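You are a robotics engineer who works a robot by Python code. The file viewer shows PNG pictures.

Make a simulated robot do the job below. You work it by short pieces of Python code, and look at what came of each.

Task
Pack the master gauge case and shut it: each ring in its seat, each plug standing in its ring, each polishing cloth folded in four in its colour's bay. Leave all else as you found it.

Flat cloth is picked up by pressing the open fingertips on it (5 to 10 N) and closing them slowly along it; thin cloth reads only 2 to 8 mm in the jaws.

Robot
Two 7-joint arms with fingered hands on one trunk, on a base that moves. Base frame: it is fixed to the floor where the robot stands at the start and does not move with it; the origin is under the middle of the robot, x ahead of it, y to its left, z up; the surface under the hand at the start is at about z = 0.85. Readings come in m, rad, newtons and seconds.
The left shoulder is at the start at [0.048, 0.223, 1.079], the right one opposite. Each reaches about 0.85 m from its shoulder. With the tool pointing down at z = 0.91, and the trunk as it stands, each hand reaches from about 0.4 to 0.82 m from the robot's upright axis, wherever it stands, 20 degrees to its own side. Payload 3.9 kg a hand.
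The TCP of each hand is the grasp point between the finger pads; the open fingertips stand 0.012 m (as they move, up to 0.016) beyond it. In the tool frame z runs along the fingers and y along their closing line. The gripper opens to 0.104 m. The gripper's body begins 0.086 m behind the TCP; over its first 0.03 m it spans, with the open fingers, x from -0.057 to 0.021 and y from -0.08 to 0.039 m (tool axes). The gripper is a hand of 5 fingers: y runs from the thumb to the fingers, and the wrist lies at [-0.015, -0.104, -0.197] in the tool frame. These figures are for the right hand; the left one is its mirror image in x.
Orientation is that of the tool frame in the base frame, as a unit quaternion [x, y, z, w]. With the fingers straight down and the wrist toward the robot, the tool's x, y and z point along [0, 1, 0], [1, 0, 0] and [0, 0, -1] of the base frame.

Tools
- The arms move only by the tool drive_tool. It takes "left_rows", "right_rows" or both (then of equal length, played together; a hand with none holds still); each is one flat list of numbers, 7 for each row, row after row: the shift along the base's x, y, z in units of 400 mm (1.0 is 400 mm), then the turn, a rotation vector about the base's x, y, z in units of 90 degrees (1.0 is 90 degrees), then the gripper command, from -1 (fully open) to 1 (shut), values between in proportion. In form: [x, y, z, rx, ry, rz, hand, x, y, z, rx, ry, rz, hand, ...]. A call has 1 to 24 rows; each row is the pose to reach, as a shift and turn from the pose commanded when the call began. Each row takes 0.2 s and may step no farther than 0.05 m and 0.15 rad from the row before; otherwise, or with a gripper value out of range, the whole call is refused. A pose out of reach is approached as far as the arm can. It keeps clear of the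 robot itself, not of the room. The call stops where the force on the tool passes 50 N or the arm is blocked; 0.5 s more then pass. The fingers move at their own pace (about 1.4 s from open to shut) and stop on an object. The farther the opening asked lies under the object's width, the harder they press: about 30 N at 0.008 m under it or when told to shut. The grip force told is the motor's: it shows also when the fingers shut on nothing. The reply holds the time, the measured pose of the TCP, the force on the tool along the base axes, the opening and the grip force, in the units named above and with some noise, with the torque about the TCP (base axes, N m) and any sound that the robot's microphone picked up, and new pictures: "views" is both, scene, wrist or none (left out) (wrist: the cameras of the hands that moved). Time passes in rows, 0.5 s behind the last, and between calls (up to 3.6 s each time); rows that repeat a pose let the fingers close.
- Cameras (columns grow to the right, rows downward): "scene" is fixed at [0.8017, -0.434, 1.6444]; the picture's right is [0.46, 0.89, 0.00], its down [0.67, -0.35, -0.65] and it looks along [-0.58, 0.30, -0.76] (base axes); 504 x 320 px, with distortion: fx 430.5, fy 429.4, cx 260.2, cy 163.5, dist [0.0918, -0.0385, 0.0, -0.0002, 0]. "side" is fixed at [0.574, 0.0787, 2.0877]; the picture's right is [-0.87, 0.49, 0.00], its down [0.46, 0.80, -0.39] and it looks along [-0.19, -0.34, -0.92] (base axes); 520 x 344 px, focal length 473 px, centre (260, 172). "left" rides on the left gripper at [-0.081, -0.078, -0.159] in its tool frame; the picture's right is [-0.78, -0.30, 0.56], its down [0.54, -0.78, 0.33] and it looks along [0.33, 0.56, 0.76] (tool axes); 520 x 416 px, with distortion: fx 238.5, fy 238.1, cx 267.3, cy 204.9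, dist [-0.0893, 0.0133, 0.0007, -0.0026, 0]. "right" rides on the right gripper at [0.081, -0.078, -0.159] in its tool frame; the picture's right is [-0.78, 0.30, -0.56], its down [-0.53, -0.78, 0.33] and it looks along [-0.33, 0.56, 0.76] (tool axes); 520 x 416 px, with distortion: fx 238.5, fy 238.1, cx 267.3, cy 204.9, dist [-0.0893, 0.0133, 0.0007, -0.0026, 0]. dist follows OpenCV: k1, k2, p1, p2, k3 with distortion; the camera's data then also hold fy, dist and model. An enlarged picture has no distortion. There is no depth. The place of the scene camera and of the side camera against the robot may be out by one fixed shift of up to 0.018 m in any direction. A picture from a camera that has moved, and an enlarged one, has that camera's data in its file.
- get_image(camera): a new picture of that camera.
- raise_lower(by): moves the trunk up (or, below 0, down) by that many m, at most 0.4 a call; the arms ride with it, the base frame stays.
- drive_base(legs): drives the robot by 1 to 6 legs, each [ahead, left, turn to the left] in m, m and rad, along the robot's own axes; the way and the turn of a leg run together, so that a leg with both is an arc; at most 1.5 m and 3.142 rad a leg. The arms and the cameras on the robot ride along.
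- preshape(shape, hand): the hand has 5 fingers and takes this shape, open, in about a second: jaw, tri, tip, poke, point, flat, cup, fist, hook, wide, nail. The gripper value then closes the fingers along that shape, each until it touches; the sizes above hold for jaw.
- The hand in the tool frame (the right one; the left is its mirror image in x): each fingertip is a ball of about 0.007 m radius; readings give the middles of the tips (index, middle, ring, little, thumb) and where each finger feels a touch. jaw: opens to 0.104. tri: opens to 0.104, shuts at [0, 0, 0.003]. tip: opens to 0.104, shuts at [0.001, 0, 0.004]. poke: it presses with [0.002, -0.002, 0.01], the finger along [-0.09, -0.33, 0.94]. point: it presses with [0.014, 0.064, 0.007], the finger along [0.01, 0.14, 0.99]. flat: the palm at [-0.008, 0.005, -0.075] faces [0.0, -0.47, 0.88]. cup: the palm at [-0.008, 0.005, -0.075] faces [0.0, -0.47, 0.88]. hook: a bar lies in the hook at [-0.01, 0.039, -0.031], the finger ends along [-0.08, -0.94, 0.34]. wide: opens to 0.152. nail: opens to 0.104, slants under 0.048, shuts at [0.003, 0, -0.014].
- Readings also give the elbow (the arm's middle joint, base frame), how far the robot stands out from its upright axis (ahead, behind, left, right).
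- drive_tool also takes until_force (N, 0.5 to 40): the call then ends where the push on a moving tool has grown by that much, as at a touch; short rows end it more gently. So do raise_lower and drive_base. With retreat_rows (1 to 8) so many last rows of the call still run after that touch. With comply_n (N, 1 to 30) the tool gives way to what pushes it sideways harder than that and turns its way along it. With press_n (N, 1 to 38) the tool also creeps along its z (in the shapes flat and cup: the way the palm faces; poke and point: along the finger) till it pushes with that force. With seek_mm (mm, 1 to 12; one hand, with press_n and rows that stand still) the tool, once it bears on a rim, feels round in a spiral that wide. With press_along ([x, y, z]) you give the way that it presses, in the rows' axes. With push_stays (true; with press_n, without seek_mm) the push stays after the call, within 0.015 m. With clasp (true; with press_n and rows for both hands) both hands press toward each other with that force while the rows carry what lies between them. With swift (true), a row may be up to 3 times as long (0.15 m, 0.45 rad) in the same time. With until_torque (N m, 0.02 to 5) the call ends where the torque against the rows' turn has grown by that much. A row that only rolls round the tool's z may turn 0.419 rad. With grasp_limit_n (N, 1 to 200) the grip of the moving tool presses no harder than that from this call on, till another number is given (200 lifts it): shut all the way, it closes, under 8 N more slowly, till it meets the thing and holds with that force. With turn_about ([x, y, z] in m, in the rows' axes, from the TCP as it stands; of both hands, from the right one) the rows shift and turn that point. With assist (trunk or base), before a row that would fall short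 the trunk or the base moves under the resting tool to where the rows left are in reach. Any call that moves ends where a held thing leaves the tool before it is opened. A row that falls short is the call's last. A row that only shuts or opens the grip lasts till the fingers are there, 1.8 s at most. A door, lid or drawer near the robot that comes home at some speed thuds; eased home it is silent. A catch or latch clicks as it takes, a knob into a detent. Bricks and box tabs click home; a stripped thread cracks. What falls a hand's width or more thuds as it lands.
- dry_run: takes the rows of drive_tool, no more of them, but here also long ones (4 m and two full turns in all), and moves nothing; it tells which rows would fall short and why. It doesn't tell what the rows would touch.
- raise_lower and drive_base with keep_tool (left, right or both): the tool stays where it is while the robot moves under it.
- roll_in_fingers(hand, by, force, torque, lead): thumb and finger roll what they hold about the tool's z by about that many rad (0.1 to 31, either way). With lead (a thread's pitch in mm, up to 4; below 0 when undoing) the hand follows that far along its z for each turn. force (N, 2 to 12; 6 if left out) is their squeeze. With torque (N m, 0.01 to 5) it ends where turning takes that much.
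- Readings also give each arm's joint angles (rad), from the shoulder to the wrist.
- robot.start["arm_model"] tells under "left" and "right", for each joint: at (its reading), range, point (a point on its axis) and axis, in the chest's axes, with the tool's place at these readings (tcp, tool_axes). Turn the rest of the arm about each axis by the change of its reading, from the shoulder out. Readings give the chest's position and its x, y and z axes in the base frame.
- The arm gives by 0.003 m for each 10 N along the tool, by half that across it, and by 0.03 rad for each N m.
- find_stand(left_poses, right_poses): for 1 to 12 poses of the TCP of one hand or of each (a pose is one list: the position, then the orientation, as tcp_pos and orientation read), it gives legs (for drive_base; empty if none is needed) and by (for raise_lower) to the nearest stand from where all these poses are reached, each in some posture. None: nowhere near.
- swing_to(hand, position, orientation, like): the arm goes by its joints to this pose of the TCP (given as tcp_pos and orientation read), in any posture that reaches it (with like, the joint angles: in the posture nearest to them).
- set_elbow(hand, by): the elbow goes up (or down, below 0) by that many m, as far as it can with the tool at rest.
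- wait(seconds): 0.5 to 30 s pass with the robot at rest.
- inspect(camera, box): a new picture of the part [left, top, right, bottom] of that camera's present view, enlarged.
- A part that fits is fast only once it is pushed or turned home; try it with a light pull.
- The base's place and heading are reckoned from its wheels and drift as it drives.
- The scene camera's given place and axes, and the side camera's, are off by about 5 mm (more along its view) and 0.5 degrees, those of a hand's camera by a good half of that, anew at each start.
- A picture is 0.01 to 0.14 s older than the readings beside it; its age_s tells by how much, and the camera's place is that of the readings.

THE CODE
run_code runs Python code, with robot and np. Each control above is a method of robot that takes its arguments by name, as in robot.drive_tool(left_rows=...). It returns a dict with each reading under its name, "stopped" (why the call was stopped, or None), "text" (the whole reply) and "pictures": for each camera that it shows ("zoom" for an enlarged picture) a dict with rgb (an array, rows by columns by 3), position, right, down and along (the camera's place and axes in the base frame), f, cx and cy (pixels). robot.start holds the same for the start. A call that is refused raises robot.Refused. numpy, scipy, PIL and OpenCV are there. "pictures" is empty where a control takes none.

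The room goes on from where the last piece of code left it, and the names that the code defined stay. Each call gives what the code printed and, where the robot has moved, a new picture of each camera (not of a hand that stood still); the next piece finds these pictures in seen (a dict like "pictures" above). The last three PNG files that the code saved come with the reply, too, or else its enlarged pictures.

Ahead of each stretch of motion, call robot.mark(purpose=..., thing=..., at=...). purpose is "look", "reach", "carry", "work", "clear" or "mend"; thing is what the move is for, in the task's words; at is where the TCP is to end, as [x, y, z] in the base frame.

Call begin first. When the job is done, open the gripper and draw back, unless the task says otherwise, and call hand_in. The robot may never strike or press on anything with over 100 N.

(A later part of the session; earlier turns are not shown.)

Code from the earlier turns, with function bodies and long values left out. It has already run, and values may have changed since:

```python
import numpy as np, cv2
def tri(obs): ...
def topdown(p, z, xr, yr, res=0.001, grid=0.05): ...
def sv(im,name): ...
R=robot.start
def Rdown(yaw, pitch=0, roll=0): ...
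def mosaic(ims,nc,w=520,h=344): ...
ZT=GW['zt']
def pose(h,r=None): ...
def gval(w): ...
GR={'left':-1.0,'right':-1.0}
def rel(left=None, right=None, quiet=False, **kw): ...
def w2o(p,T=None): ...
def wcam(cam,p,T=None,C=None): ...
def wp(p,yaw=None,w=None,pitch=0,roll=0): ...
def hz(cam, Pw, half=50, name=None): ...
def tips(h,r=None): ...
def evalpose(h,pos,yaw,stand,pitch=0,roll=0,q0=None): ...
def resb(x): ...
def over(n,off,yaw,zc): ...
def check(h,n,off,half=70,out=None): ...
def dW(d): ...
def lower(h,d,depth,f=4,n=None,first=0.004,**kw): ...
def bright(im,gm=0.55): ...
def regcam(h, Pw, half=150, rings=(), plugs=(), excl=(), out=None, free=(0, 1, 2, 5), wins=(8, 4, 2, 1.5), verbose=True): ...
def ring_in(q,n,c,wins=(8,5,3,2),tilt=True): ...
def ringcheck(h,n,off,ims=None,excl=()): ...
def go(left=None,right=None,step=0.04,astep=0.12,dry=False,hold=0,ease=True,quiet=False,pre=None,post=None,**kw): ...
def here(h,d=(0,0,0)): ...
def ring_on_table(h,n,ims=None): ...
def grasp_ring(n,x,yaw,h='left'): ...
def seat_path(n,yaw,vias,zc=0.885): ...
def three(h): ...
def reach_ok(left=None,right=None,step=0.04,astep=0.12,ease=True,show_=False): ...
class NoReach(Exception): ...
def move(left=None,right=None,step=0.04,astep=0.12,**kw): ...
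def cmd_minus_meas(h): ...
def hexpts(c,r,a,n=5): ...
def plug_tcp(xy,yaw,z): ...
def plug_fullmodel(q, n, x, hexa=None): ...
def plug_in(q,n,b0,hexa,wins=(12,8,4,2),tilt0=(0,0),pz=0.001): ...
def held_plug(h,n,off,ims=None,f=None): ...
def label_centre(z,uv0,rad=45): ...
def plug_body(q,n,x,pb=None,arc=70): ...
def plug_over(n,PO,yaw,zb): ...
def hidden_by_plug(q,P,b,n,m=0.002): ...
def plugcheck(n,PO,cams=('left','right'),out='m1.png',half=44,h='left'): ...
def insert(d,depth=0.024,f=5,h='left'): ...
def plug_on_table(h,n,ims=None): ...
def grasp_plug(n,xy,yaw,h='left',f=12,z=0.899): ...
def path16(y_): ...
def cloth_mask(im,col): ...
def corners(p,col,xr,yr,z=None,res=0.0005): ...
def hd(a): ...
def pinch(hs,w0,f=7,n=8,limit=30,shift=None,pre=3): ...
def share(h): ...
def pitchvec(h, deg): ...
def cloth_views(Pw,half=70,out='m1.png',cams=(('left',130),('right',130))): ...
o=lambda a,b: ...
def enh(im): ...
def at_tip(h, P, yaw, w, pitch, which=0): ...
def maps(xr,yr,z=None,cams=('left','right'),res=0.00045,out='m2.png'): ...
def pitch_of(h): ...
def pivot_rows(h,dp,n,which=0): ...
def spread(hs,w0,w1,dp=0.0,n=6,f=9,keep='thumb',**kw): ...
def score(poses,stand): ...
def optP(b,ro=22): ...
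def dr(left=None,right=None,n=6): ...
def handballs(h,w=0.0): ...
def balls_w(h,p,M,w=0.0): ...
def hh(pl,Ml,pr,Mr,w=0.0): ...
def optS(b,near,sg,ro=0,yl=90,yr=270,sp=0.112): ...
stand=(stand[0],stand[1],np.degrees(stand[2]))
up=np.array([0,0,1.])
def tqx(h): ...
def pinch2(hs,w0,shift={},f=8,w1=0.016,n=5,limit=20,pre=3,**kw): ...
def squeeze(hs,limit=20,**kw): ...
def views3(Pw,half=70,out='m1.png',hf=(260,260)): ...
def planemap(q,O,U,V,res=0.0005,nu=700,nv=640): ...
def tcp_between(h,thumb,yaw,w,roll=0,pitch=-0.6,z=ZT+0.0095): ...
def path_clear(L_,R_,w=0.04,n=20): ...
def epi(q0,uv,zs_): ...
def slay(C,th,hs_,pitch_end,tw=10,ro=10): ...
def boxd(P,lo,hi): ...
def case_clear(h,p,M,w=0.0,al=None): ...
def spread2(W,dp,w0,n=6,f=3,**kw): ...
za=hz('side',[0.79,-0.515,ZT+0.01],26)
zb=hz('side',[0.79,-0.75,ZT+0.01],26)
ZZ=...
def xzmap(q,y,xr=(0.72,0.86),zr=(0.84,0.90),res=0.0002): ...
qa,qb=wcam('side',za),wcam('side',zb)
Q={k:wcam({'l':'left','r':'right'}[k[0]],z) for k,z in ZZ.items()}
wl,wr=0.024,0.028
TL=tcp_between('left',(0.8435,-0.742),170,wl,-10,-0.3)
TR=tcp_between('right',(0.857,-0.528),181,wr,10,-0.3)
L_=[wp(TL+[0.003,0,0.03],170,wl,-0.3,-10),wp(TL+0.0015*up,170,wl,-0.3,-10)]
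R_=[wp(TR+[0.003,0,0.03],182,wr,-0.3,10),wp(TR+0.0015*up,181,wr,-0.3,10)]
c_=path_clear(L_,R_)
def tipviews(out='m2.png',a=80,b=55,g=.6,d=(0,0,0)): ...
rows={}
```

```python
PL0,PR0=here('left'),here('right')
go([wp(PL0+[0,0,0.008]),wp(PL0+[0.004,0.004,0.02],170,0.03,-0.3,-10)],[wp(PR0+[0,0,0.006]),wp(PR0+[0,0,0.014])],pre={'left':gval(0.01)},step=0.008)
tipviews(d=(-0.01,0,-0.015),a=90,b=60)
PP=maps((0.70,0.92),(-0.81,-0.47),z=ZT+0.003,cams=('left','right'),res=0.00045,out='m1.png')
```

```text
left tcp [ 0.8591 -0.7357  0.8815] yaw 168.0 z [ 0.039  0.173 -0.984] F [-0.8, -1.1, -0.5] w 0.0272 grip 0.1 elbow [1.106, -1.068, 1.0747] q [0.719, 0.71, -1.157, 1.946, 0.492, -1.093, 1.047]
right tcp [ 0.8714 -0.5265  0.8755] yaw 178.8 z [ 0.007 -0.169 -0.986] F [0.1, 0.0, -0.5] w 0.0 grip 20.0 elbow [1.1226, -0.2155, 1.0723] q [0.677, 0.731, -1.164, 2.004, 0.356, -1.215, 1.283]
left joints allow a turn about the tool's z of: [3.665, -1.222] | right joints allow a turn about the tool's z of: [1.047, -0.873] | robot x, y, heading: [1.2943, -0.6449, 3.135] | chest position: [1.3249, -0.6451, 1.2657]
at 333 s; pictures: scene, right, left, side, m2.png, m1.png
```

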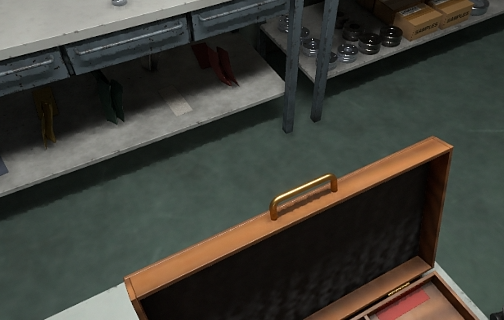

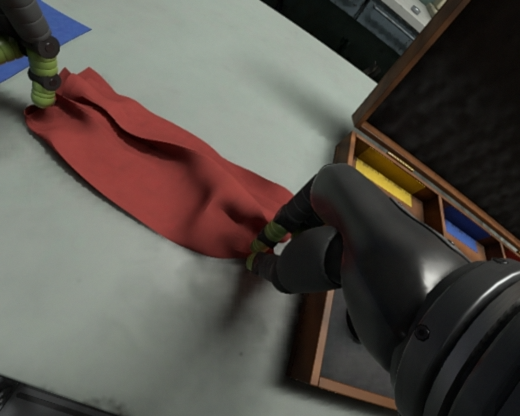

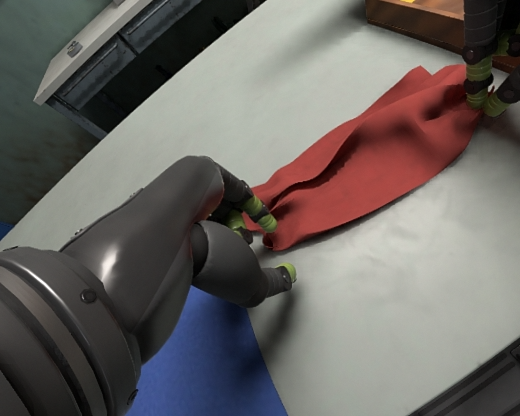

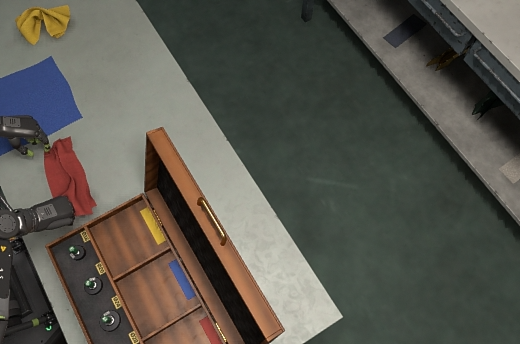

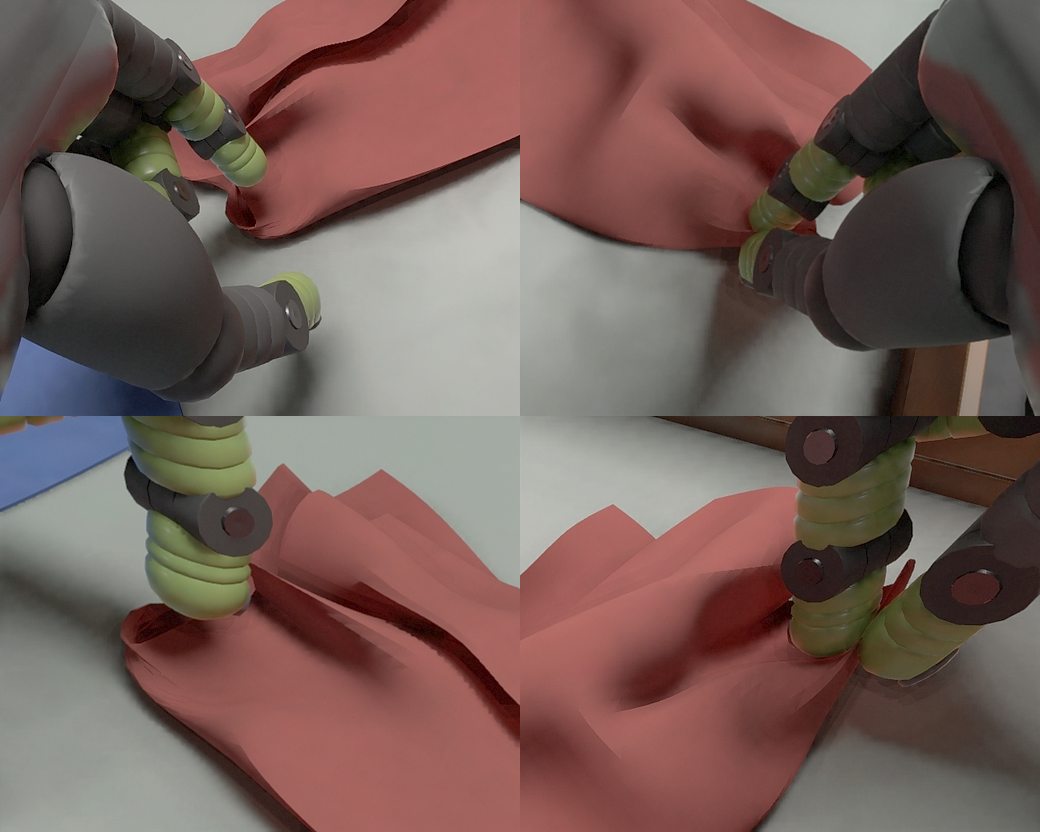

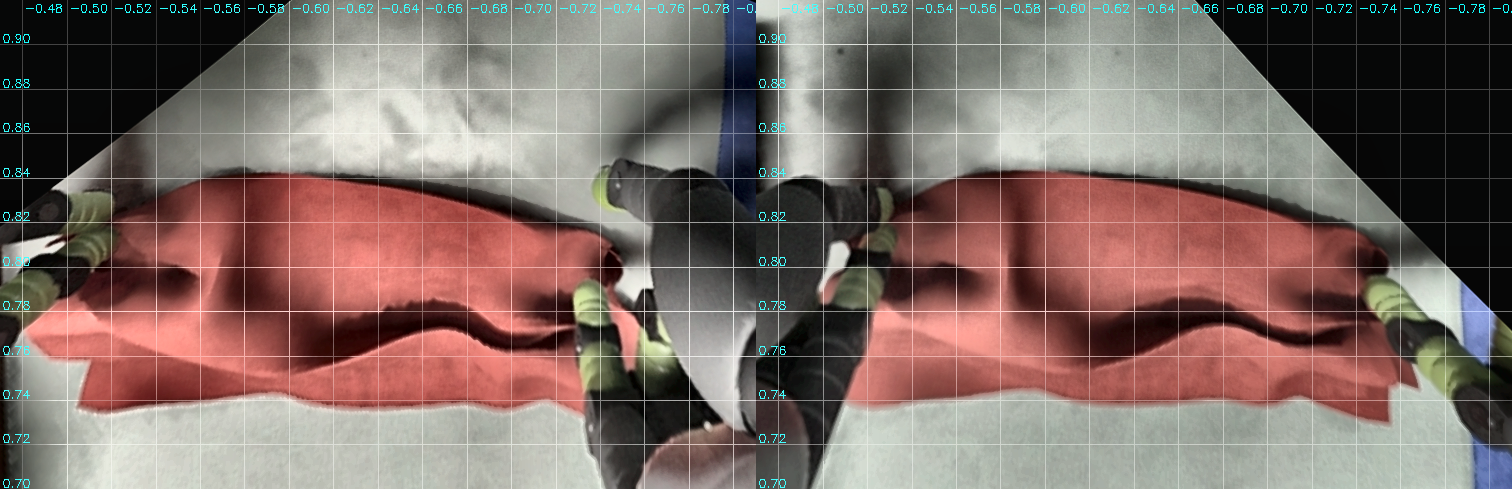

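```python
wl=0.026
TL=tcp_between('left',(0.836,-0.731),166,wl,-10,-0.5)
robot.mark(purpose='mend',thing='red polishing cloth',at=w2o(TL).tolist())
go([wp(TL+0.012*up,166,wl,-0.5,-10),wp(TL+0.000*up,166,wl,-0.5,-10)],step=0.012,quiet=True)
rel(left=[(0,0,0,gval(wl))]*3,press_n=6,press_along=[0,0,-1],quiet=True)
share('left');print(tips('left')[[0,4]].round(4),pitch_of('left'))
sv(mosaic([bright(hz('left',here('left'),80)['rgb'],.6),bright(hz('right',here('left'),50)['rgb'],.6)],2,h=520),'m2.png')
```

```text
left F tool [-1.6  0.9 -5.2] torque tool [-0.012 -0.019 -0.038] tips z [0.8582 0.8595] [-0.0001, 0.0196, 0.0048] [0.0002, -0.0201, 0.0036] [None, None, None, None, [0.0057, -0.023, 0.0122]]
[[ 0.797  -0.7191  0.8582]
 [ 0.8354 -0.7293  0.8595]] -0.21644588036531529
at 335 s; pictures: scene, left, side, m2.png
```

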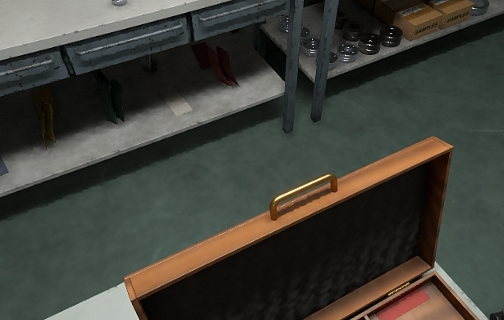

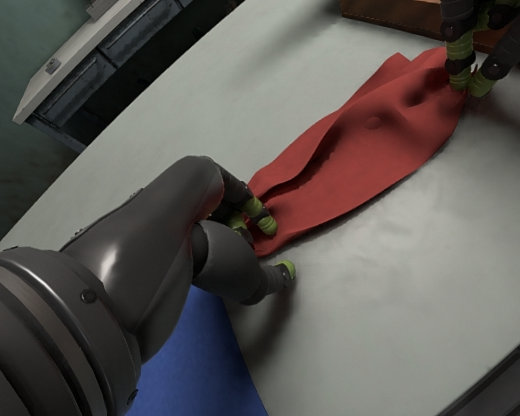

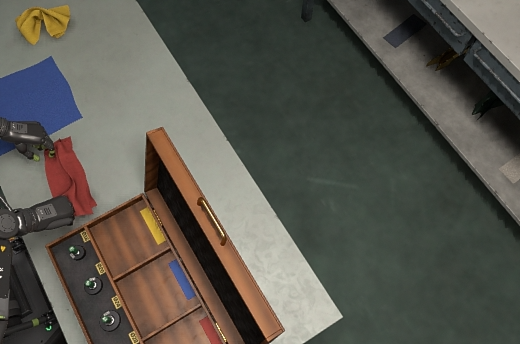

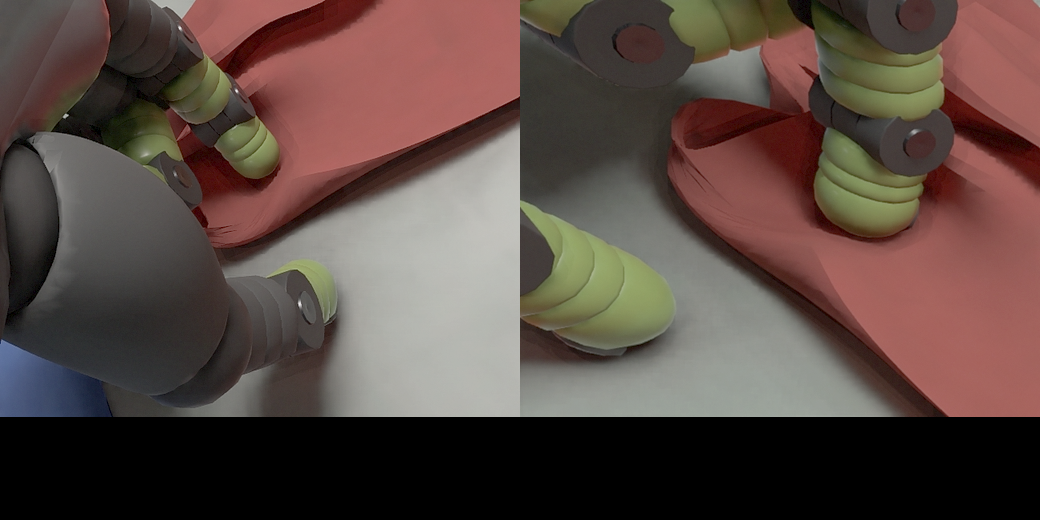

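```python
d=hd(166)*0.007
pinch2(['left'],wl,{'left':tuple(d)},f=7,w1=0.012,n=4,pre=0,press_along=[0,0,-1])
sv(mosaic([bright(hz('left',here('left'),70)['rgb'],.6),bright(hz('right',here('left'),45)['rgb'],.6)],2,h=520),'m2.png')
```

```text
left F tool [-1.2 -1.6 -6. ] torque tool [-0.04   0.011 -0.003] tips z [0.8582 0.8602] [-0.0008, 0.0076, 0.0023] [-0.0013, -0.0068, 0.0005] None
left [ 0.81   -0.722   0.8604] -0.22 w 0.0123
at 337 s; pictures: scene, left, side, m2.png
```

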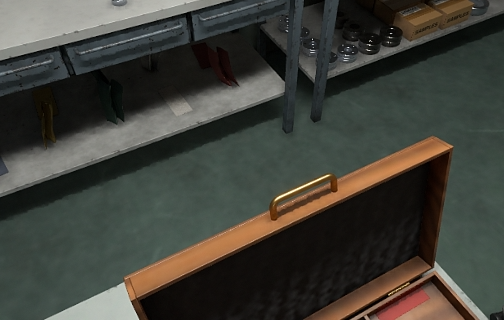

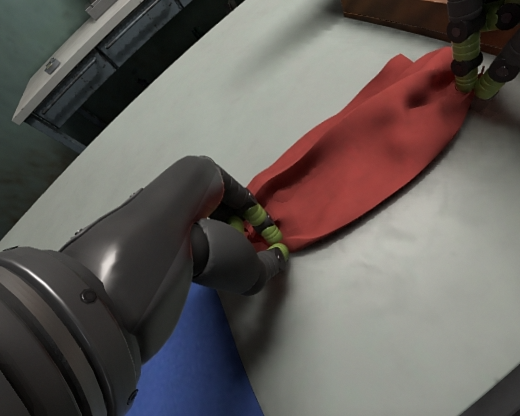

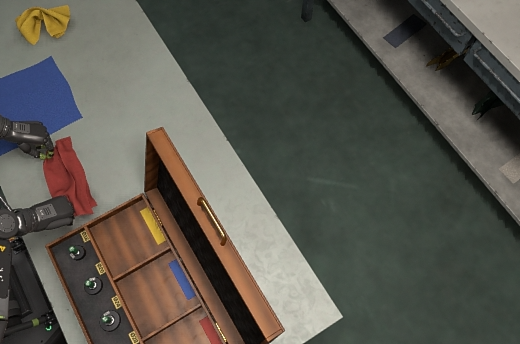

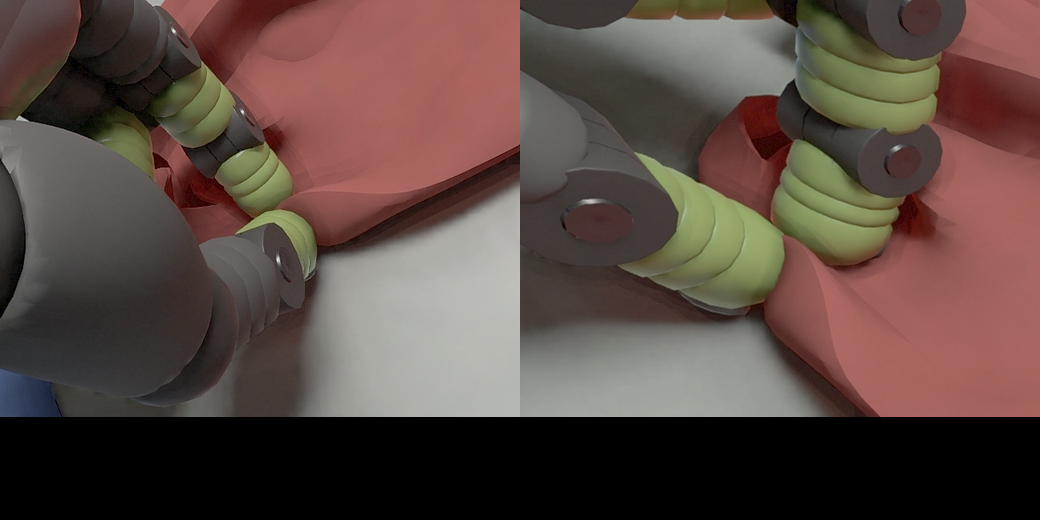

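```python
squeeze(['left'],press_along=[0,0,-1])
PL0,PR0=here('left'),here('right');print(PL0,PR0)
robot.mark(purpose='mend',thing='red polishing cloth',at=w2o(PR0+[-0.01,0,0.03]).tolist())
go([wp(PL0+[0,0,0.012]),wp(PL0+[-0.002,0,0.042])],[wp(PR0+[0,0,0.004]),wp(PR0+[-0.012,0,0.028])],step=0.01)
tipviews(d=(0,0,-0.015),a=90,b=60)
```

```text
left F tool [-1.7 -0.9 -6. ] torque tool [ 0.001 -0.085 -0.03 ] tips z [0.8589 0.8583] [-0.0027, 0.0066, 0.0019] [-0.0003, -0.0066, 0.0021] None
left [ 0.8106 -0.7225  0.8603] w 0.0077 20.0
[ 0.81056714 -0.72250399  0.8603    ] [ 0.82324961 -0.52770511  0.8763    ]
left tcp [ 0.8476 -0.7223  0.9012] yaw 163.6 z [ 0.056  0.161 -0.985] F [-0.2, 0.1, 0.1] w 0.0059 grip 9.1 elbow [1.089, -1.0554, 1.0836] q [0.784, 0.679, -1.15, 1.911, 0.59, -1.101, 0.941]
right tcp [ 0.8577 -0.5264  0.9037] yaw 178.8 z [ 0.007 -0.169 -0.986] F [1.1, -1.1, -1.0] w 0.0 grip 19.7 elbow [1.111, -0.2156, 1.0805] q [0.733, 0.728, -1.131, 2.019, 0.431, -1.269, 1.25]
left joints allow a turn about the tool's z of: [3.491, -2.269] | right joints allow a turn about the tool's z of: [1.92, -3.84] | robot x, y, heading: [1.2944, -0.6449, 3.135] | chest position: [1.3246, -0.646, 1.2656]
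at 341 s; pictures: scene, right, left, side, m2.png
```

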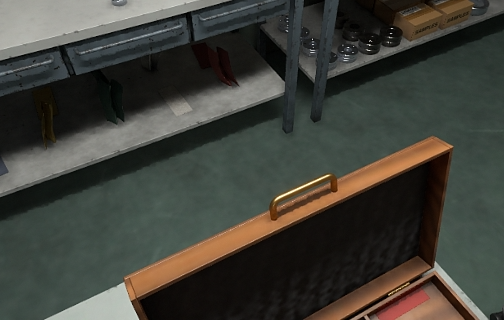

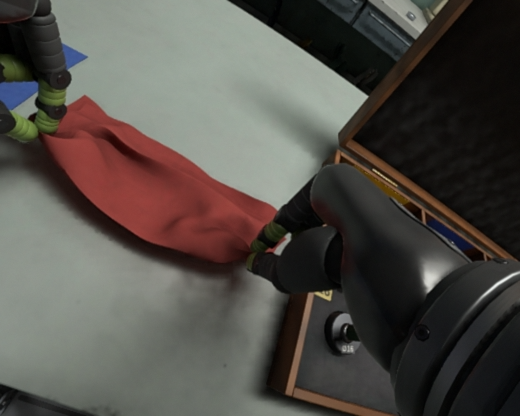

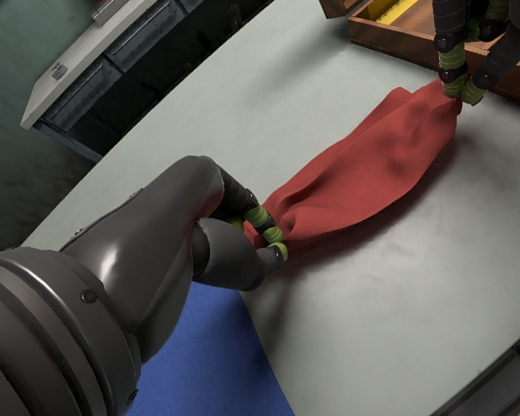

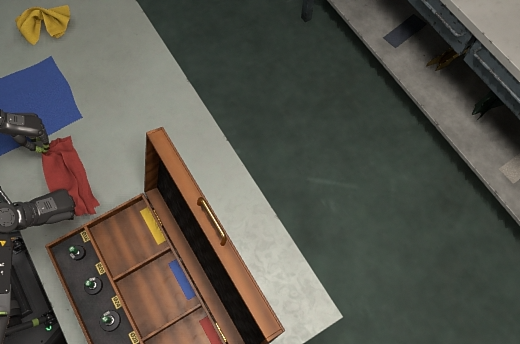

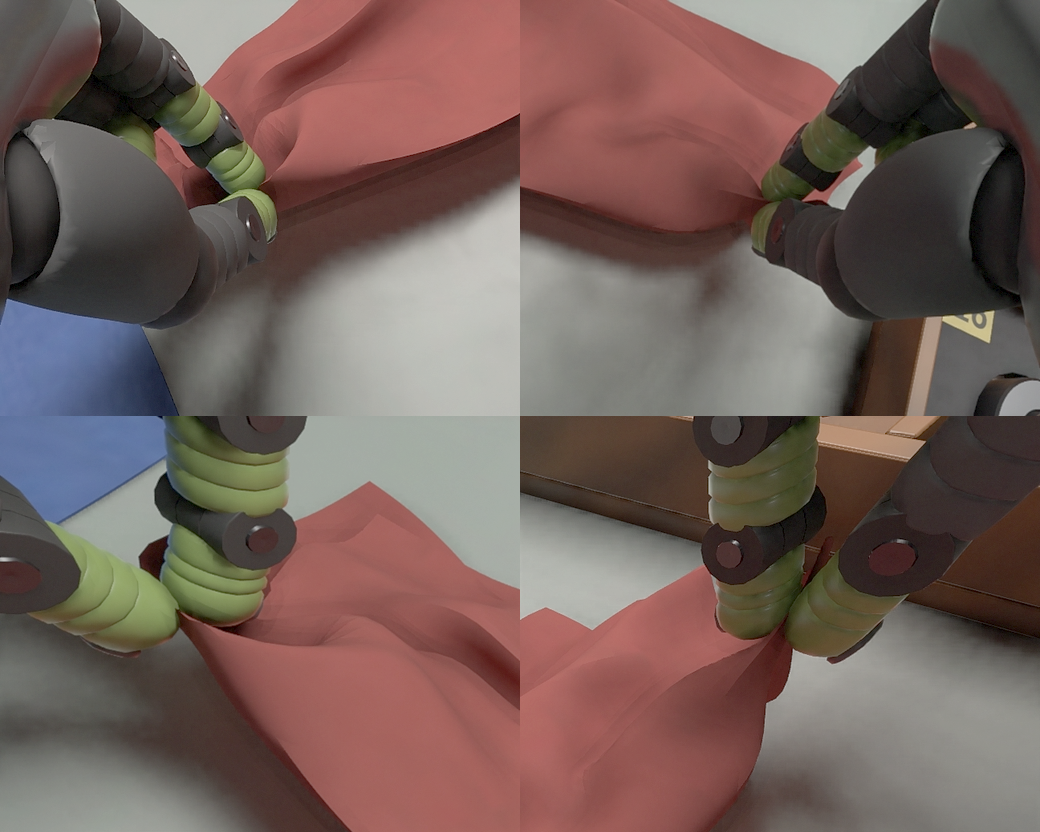

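```python
cy=-0.63;hs_=0.1035
robot.mark(purpose='mend',thing='red polishing cloth',at=w2o([0.76,cy+hs_,1.0]).tolist())
go([wp([0.795,cy-hs_+0.002,0.95]),wp([0.76,cy-hs_,1.0],172,None,0,-10)],[wp([0.795,cy+hs_,0.95]),wp([0.76,cy+hs_,1.0],184,None,0,10)],step=0.02,hold=2)
zl=hz('left',[0.76,cy,0.93],150);zr=hz('right',[0.76,cy,0.93],150);zs=hz('side',[0.76,cy,0.93],65)
sv(mosaic([bright(zl['rgb'],.5),bright(zr['rgb'],.5),bright(zs['rgb'],.6)],3,h=417),'m1.png')
za=hz('side',[0.76,-0.51,0.91],30);zb=hz('side',[0.76,-0.75,0.93],36)
sv(mosaic([enh(za['rgb']),enh(zb['rgb'])],2,h=516),'m2.png')
```

```text
left tcp [ 0.8004 -0.73    0.9981] yaw 169.5 z [ 0.029  0.174 -0.984] F [0.3, -0.2, 0.4] w 0.006 grip 9.4 elbow [1.0512, -1.0509, 1.123] q [0.984, 0.649, -1.063, 1.897, 0.75, -1.29, 0.969]
right tcp [ 0.8087 -0.5262  1.0011] yaw -178.6 z [ 0.002 -0.172 -0.985] F [0.4, -0.3, 0.5] w 0.0 grip 20.1 elbow [1.0676, -0.2245, 1.1219] q [0.955, 0.698, -1.033, 1.967, 0.689, -1.372, 1.098]
left_mean force: [-0.19, 0.11, -0.3] | right_mean force: [-0.38, -0.28, -0.09] | left joints allow a turn about the tool's z of: [3.491, -2.269] | right joints allow a turn about the tool's z of: [2.094, -3.665] | robot x, y, heading: [1.2943, -0.6449, 3.135] | chest position: [1.3241, -0.6461, 1.2653]
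at 345 s; pictures: scene, right, left, side, m1.png, m2.png
```

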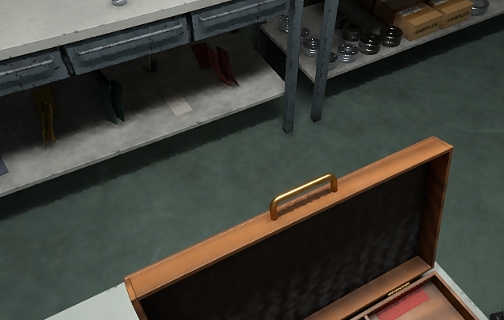

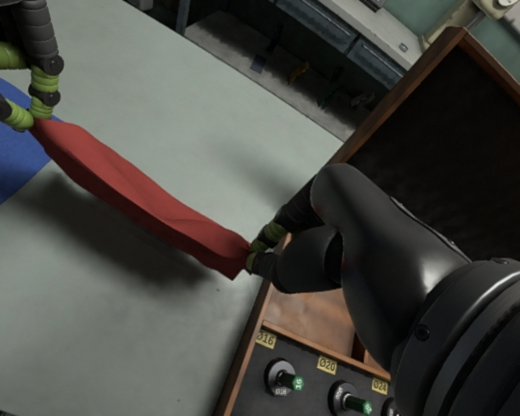

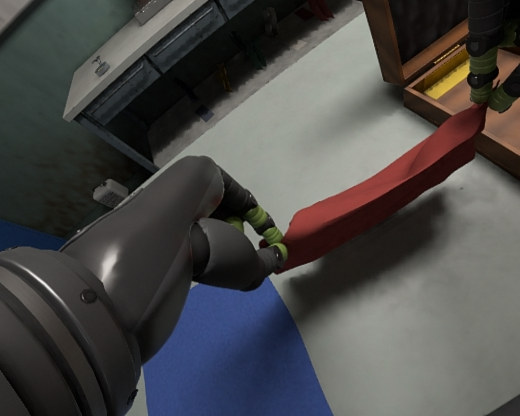

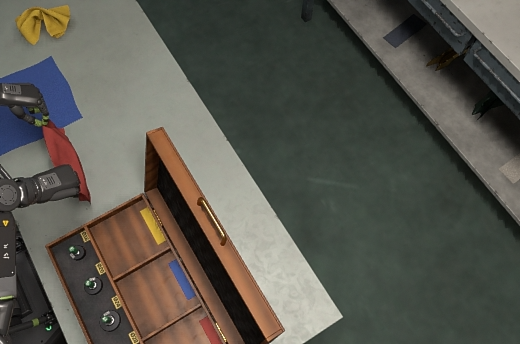

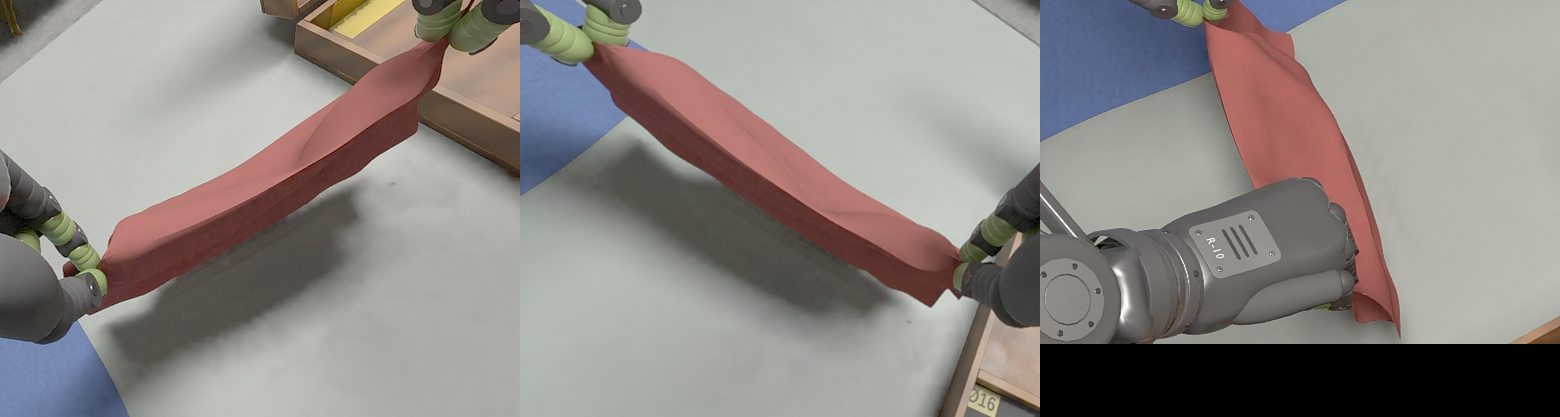

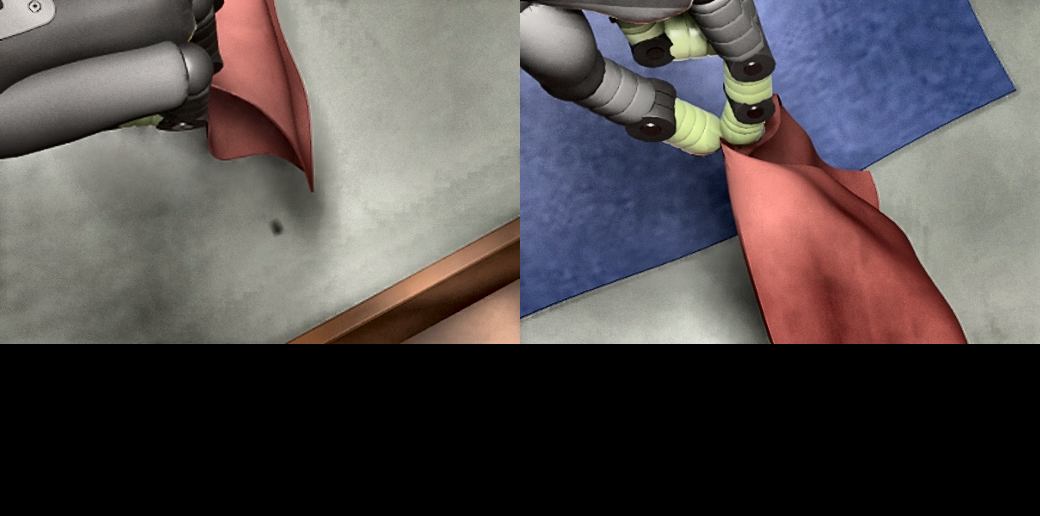

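```python
path=[(0.84,1.0,0),(0.875,0.988,0),(0.835,0.966,-2),(0.745,0.892,-8),(0.705,0.870,-10)]
robot.mark(purpose='work',thing='red polishing cloth',at=w2o([path[-1][0],cy+hs_,path[-1][1]]).tolist())
L_=[wp([x,cy-hs_-0.005,z],174,None,p_,-10) for x,z,p_ in path];R_=[wp([x,cy+hs_-0.005,z],184,None,p_,10) for x,z,p_ in path]
print(path_clear(L_,R_,0))
move(L_,R_,step=0.018)
PP=maps((0.66,0.88),(-0.81,-0.47),z=ZT+0.003,cams=('left','right'),res=0.00045)
views3([0.76,cy,0.86],60,hf=(200,200))
```

```text
0.04750940187521674
left tcp [ 0.7466 -0.7328  0.8692] yaw 171.8 z [ 0.198  0.145 -0.969] F [0.3, 0.8, -0.2] w 0.006 grip 8.9 elbow [1.034, -0.9933, 1.0976] q [0.944, 0.457, -1.147, 1.36, 0.819, -1.094, 0.766]
right tcp [ 0.7564 -0.5251  0.8689] yaw -178.2 z [ 0.175 -0.167 -0.97 ] F [0.0, -0.5, 0.8] w 0.0 grip 20.2 elbow [1.053, -0.2732, 1.0892] q [0.906, 0.522, -1.122, 1.438, 0.766, -1.119, 0.874]
left joints allow a turn about the tool's z of: [1.396, -1.571] | right joints allow a turn about the tool's z of: [1.745, -1.571] | robot x, y, heading: [1.2944, -0.6449, 3.135] | chest position: [1.3227, -0.6464, 1.2645]
at 352 s; pictures: scene, right, left, side, m2.png, m1.png
```

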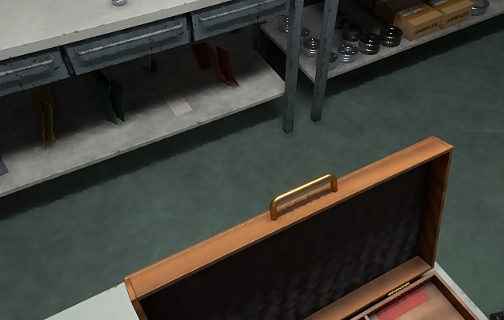

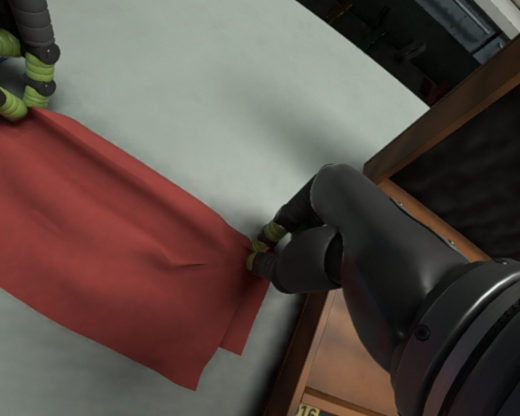

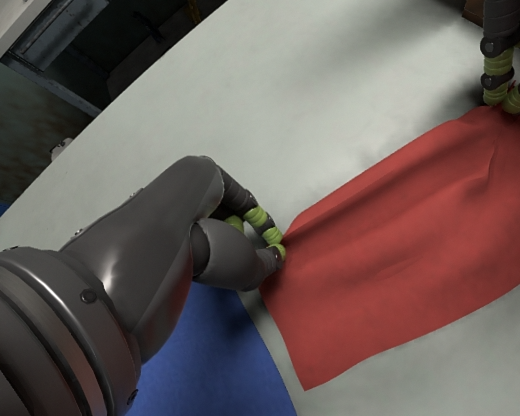

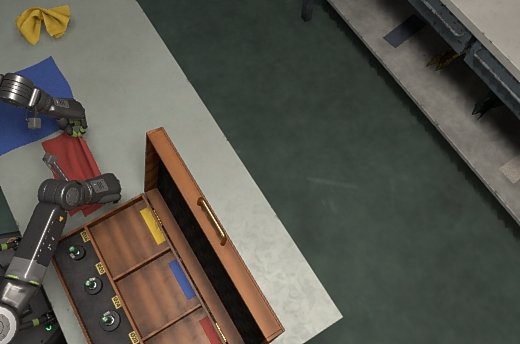

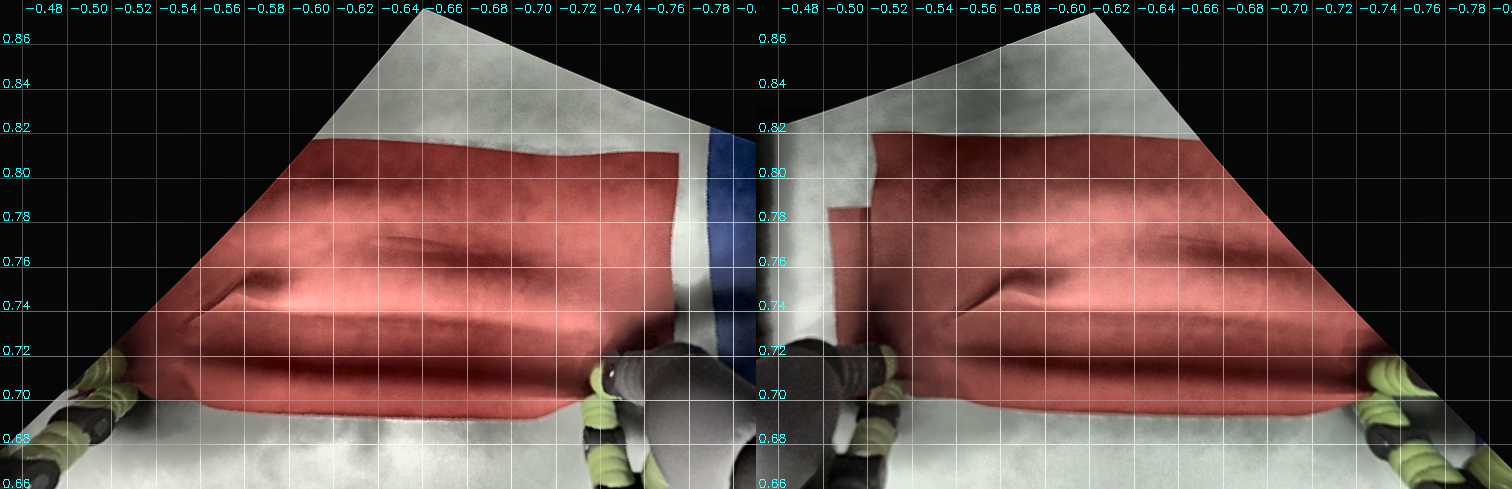

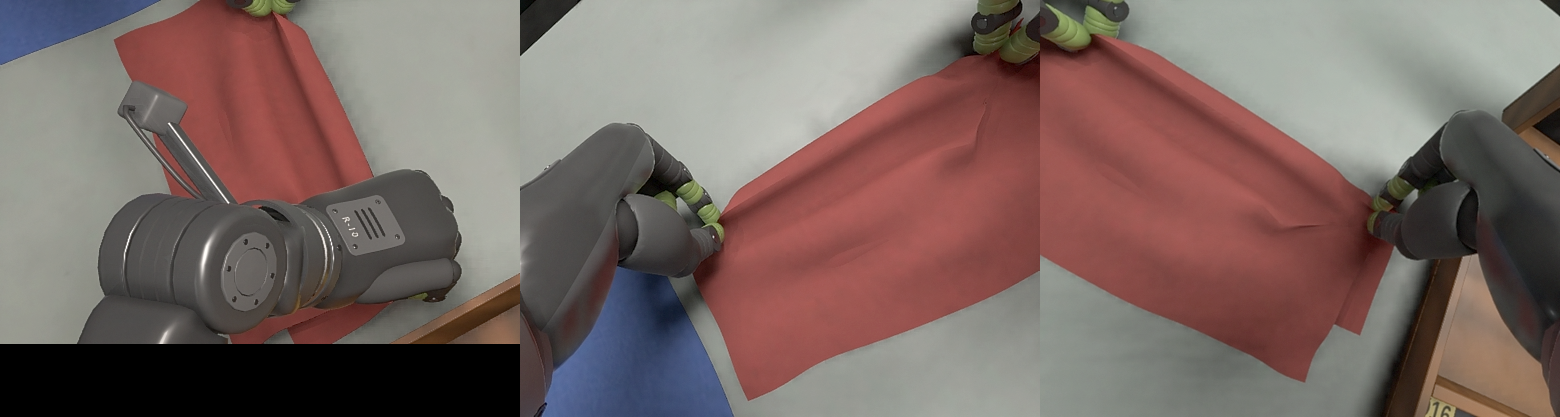

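```python
z1=hz('right',[0.78,-0.515,ZT],45);z2=hz('side',[0.78,-0.515,ZT],26);z3=hz('left',[0.78,-0.765,ZT],70);z4=hz('side',[0.78,-0.76,ZT],28)
sv(mosaic([enh(z['rgb']) for z in(z1,z2,z3,z4)],2,h=520),'m1.png')
```

```text
at 355 s; pictures: m1.png
```

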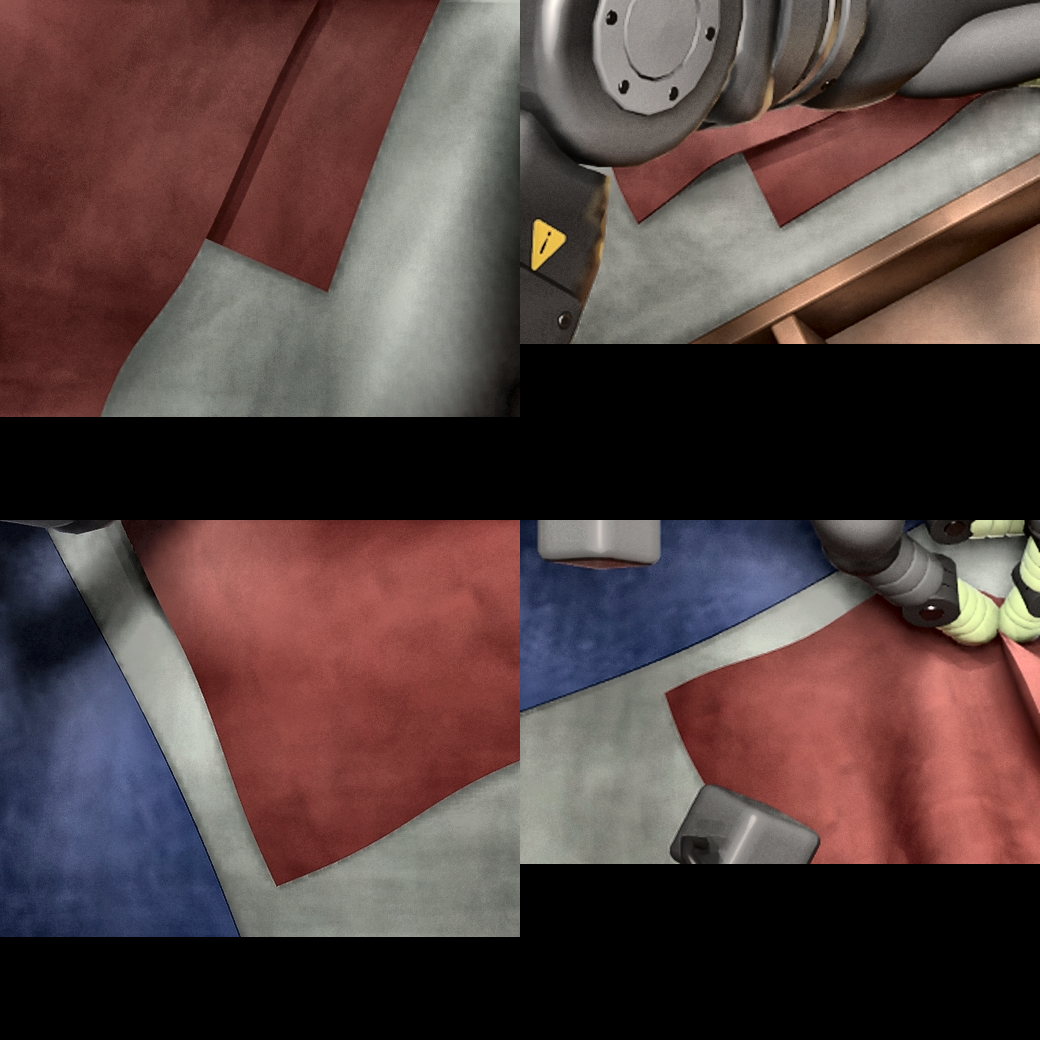

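```python
PL0,PR0=here('left'),here('right')
robot.mark(purpose='clear',thing='red polishing cloth',at=w2o([0.77,-0.535,0.93]).tolist())
go([wp(PL0+[-0.004,0,0.008],174,0.026,-8,-10),wp(PL0+[0.005,-0.003,0.04],172,0.028,-3,-10),wp([0.77,-0.75,0.93],172,0.028,-0.5,-10)],[wp(PR0+[-0.004,0,0.008],184,0.026,-8,10),wp(PR0+[0.005,0,0.04],185,0.028,-3,10),wp([0.77,-0.535,0.93],186,0.028,-0.5,10)],pre={'left':gval(0.018),'right':gval(0.018)},step=0.02)
PP=maps((0.66,0.88),(-0.81,-0.47),z=ZT+0.002,cams=('left','right'),res=0.00045)
views3([0.76,cy,0.86],60,hf=(200,200))
```

```text
left tcp [ 0.8082 -0.7484  0.9321] yaw 169.3 z [ 0.04   0.17  -0.985] F [-0.7, -0.7, -0.8] w 0.03 grip 0.0 elbow [1.0764, -1.0602, 1.1022] q [0.857, 0.689, -1.093, 1.854, 0.668, -1.15, 0.942]
right tcp [ 0.8169 -0.5325  0.9301] yaw -176.6 z [ 0.016 -0.174 -0.985] F [0.8, 0.1, 0.2] w 0.027 grip 0.0 elbow [1.0896, -0.2238, 1.0973] q [0.841, 0.691, -1.108, 1.902, 0.579, -1.213, 1.093]
left joints allow a turn about the tool's z of: [3.316, -2.269] | right joints allow a turn about the tool's z of: [2.094, -3.491] | robot x, y, heading: [1.2944, -0.6449, 3.135] | chest position: [1.3257, -0.6466, 1.2654]
at 358 s; pictures: scene, right, left, side, m2.png, m1.png
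```

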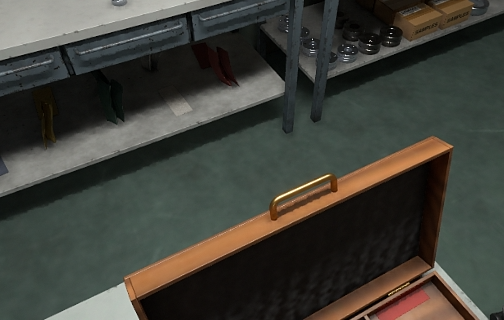

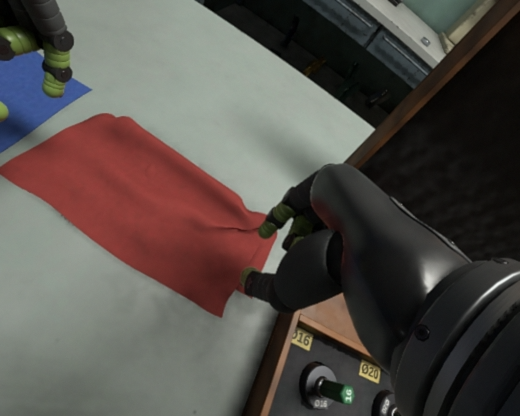

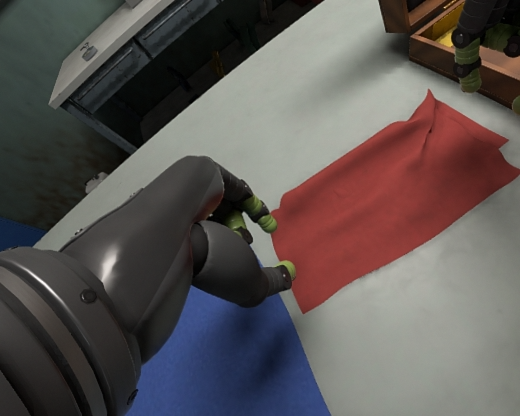

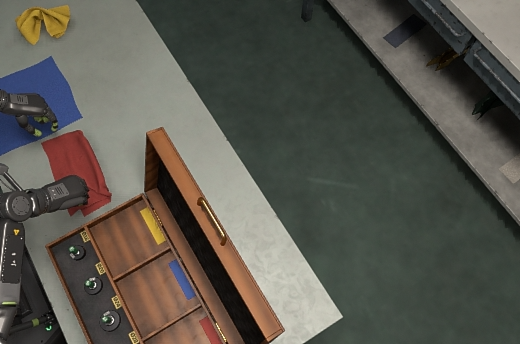

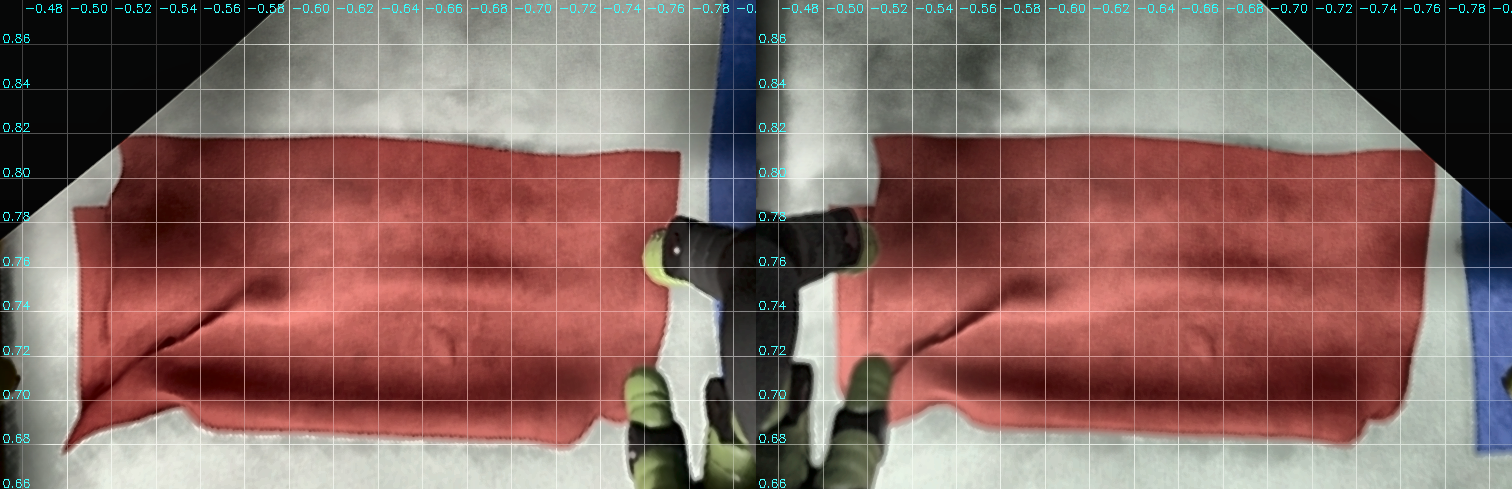

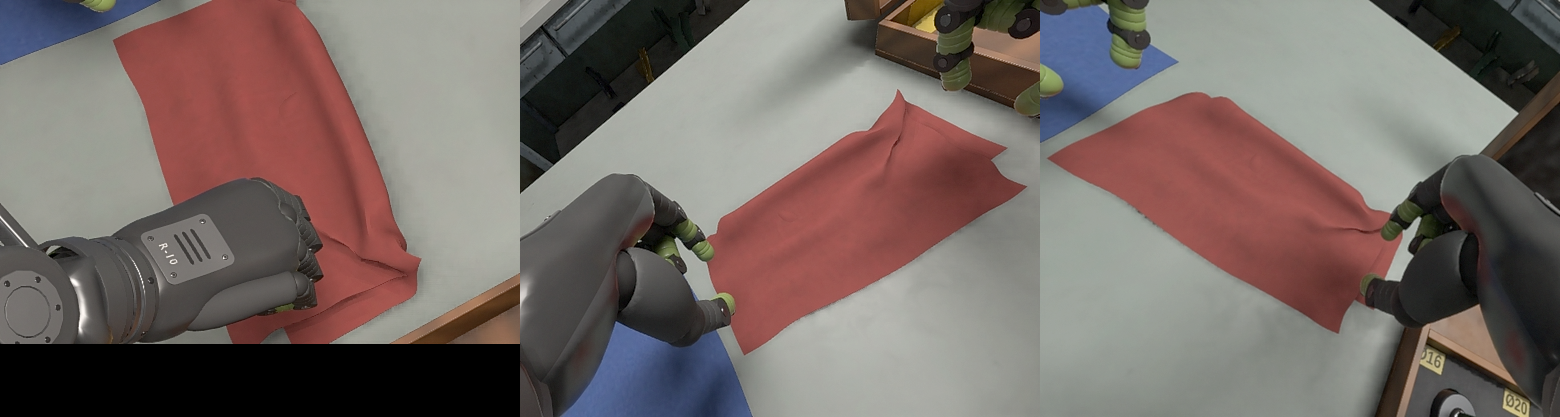

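```python
zs=hz('side',[0.80,-0.93,ZT],75);q=wcam('side',zs)
sv(enh(topdown(q,ZT+0.001,(0.64,0.97),(-1.09,-0.76),0.0005,0.02)),'m1.png')
for st_ in(stand,(1.25,-0.80,182),(1.25,-0.92,182)):
    print(st_)
    for nm,P in(('pinch',[('left',(0.808,-1.04,0.862),174,0,-10),('right',(0.808,-0.803,0.862),186,0,10)]),('touch',[('left',(0.70,-1.04,0.985),174,10,-10),('right',(0.70,-0.803,0.985),186,10,10)]),('end',[('left',(0.84,-1.04,0.875),174,30,-10),('right',(0.84,-0.803,0.875),186,30,10)]),('S',[('left',(0.73,-0.92,0.862),90,0,15),('right',(0.835,-0.92,0.862),265,0,-15)])):
        print('  ',nm,[(h,*[float(v) for k,v in evalpose(h,p,y_,st_,p_,r_).items() if k in('err','ext','self','lim')]) for h,p,y_,p_,r_ in P])
```

```text
(np.float64(1.2497725803670372), np.float64(-0.6271937946318846), np.float64(182.0138039925723))
   pinch [('left', 0.0001, 0.471, 0.212, 0.93), ('right', 0.0, 0.514, 0.083, 0.36)]
   touch [('left', 0.0001, 0.498, 0.204, 1.06), ('right', 0.0, 0.533, 0.096, 0.34)]
   end [('left', 0.0001, 0.44, 0.207, 0.78), ('right', 0.0, 0.479, 0.075, 0.4)]
   S [('left', 0.0001, 0.551, 0.168, 0.8), ('right', 0.0001, 0.581, 0.068, 0.09)]
(1.25, -0.8, 182)
   pinch [('left', 0.0, 0.408, 0.195, 0.65), ('right', 0.0, 0.422, 0.137, 0.71)]
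   touch [('left', 0.0, 0.438, 0.19, 0.78), ('right', 0.0, 0.447, 0.142, 0.81)]
   end [('left', 0.0001, 0.367, 0.202, 0.48), ('right', 0.0, 0.382, 0.137, 0.54)]
   S [('left', 0.0001, 0.524, 0.15, 0.93), ('right', 0.0001, 0.474, 0.124, 0.64)]
(1.25, -0.92, 182)
   pinch [('left', 0.0, 0.404, 0.169, 0.63), ('right', 0.0, 0.391, 0.172, 0.58)]
   touch [('left', 0.0, 0.433, 0.168, 0.76), ('right', 0.0, 0.419, 0.171, 0.69)]
   end [('left', 0.0001, 0.36, 0.175, 0.45), ('right', 0.0001, 0.351, 0.178, 0.42)]
   S [('left', 0.0001, 0.538, 0.128, 0.7), ('right', 0.0001, 0.426, 0.157, 0.73)]
at 358 s; pictures: m1.png
```

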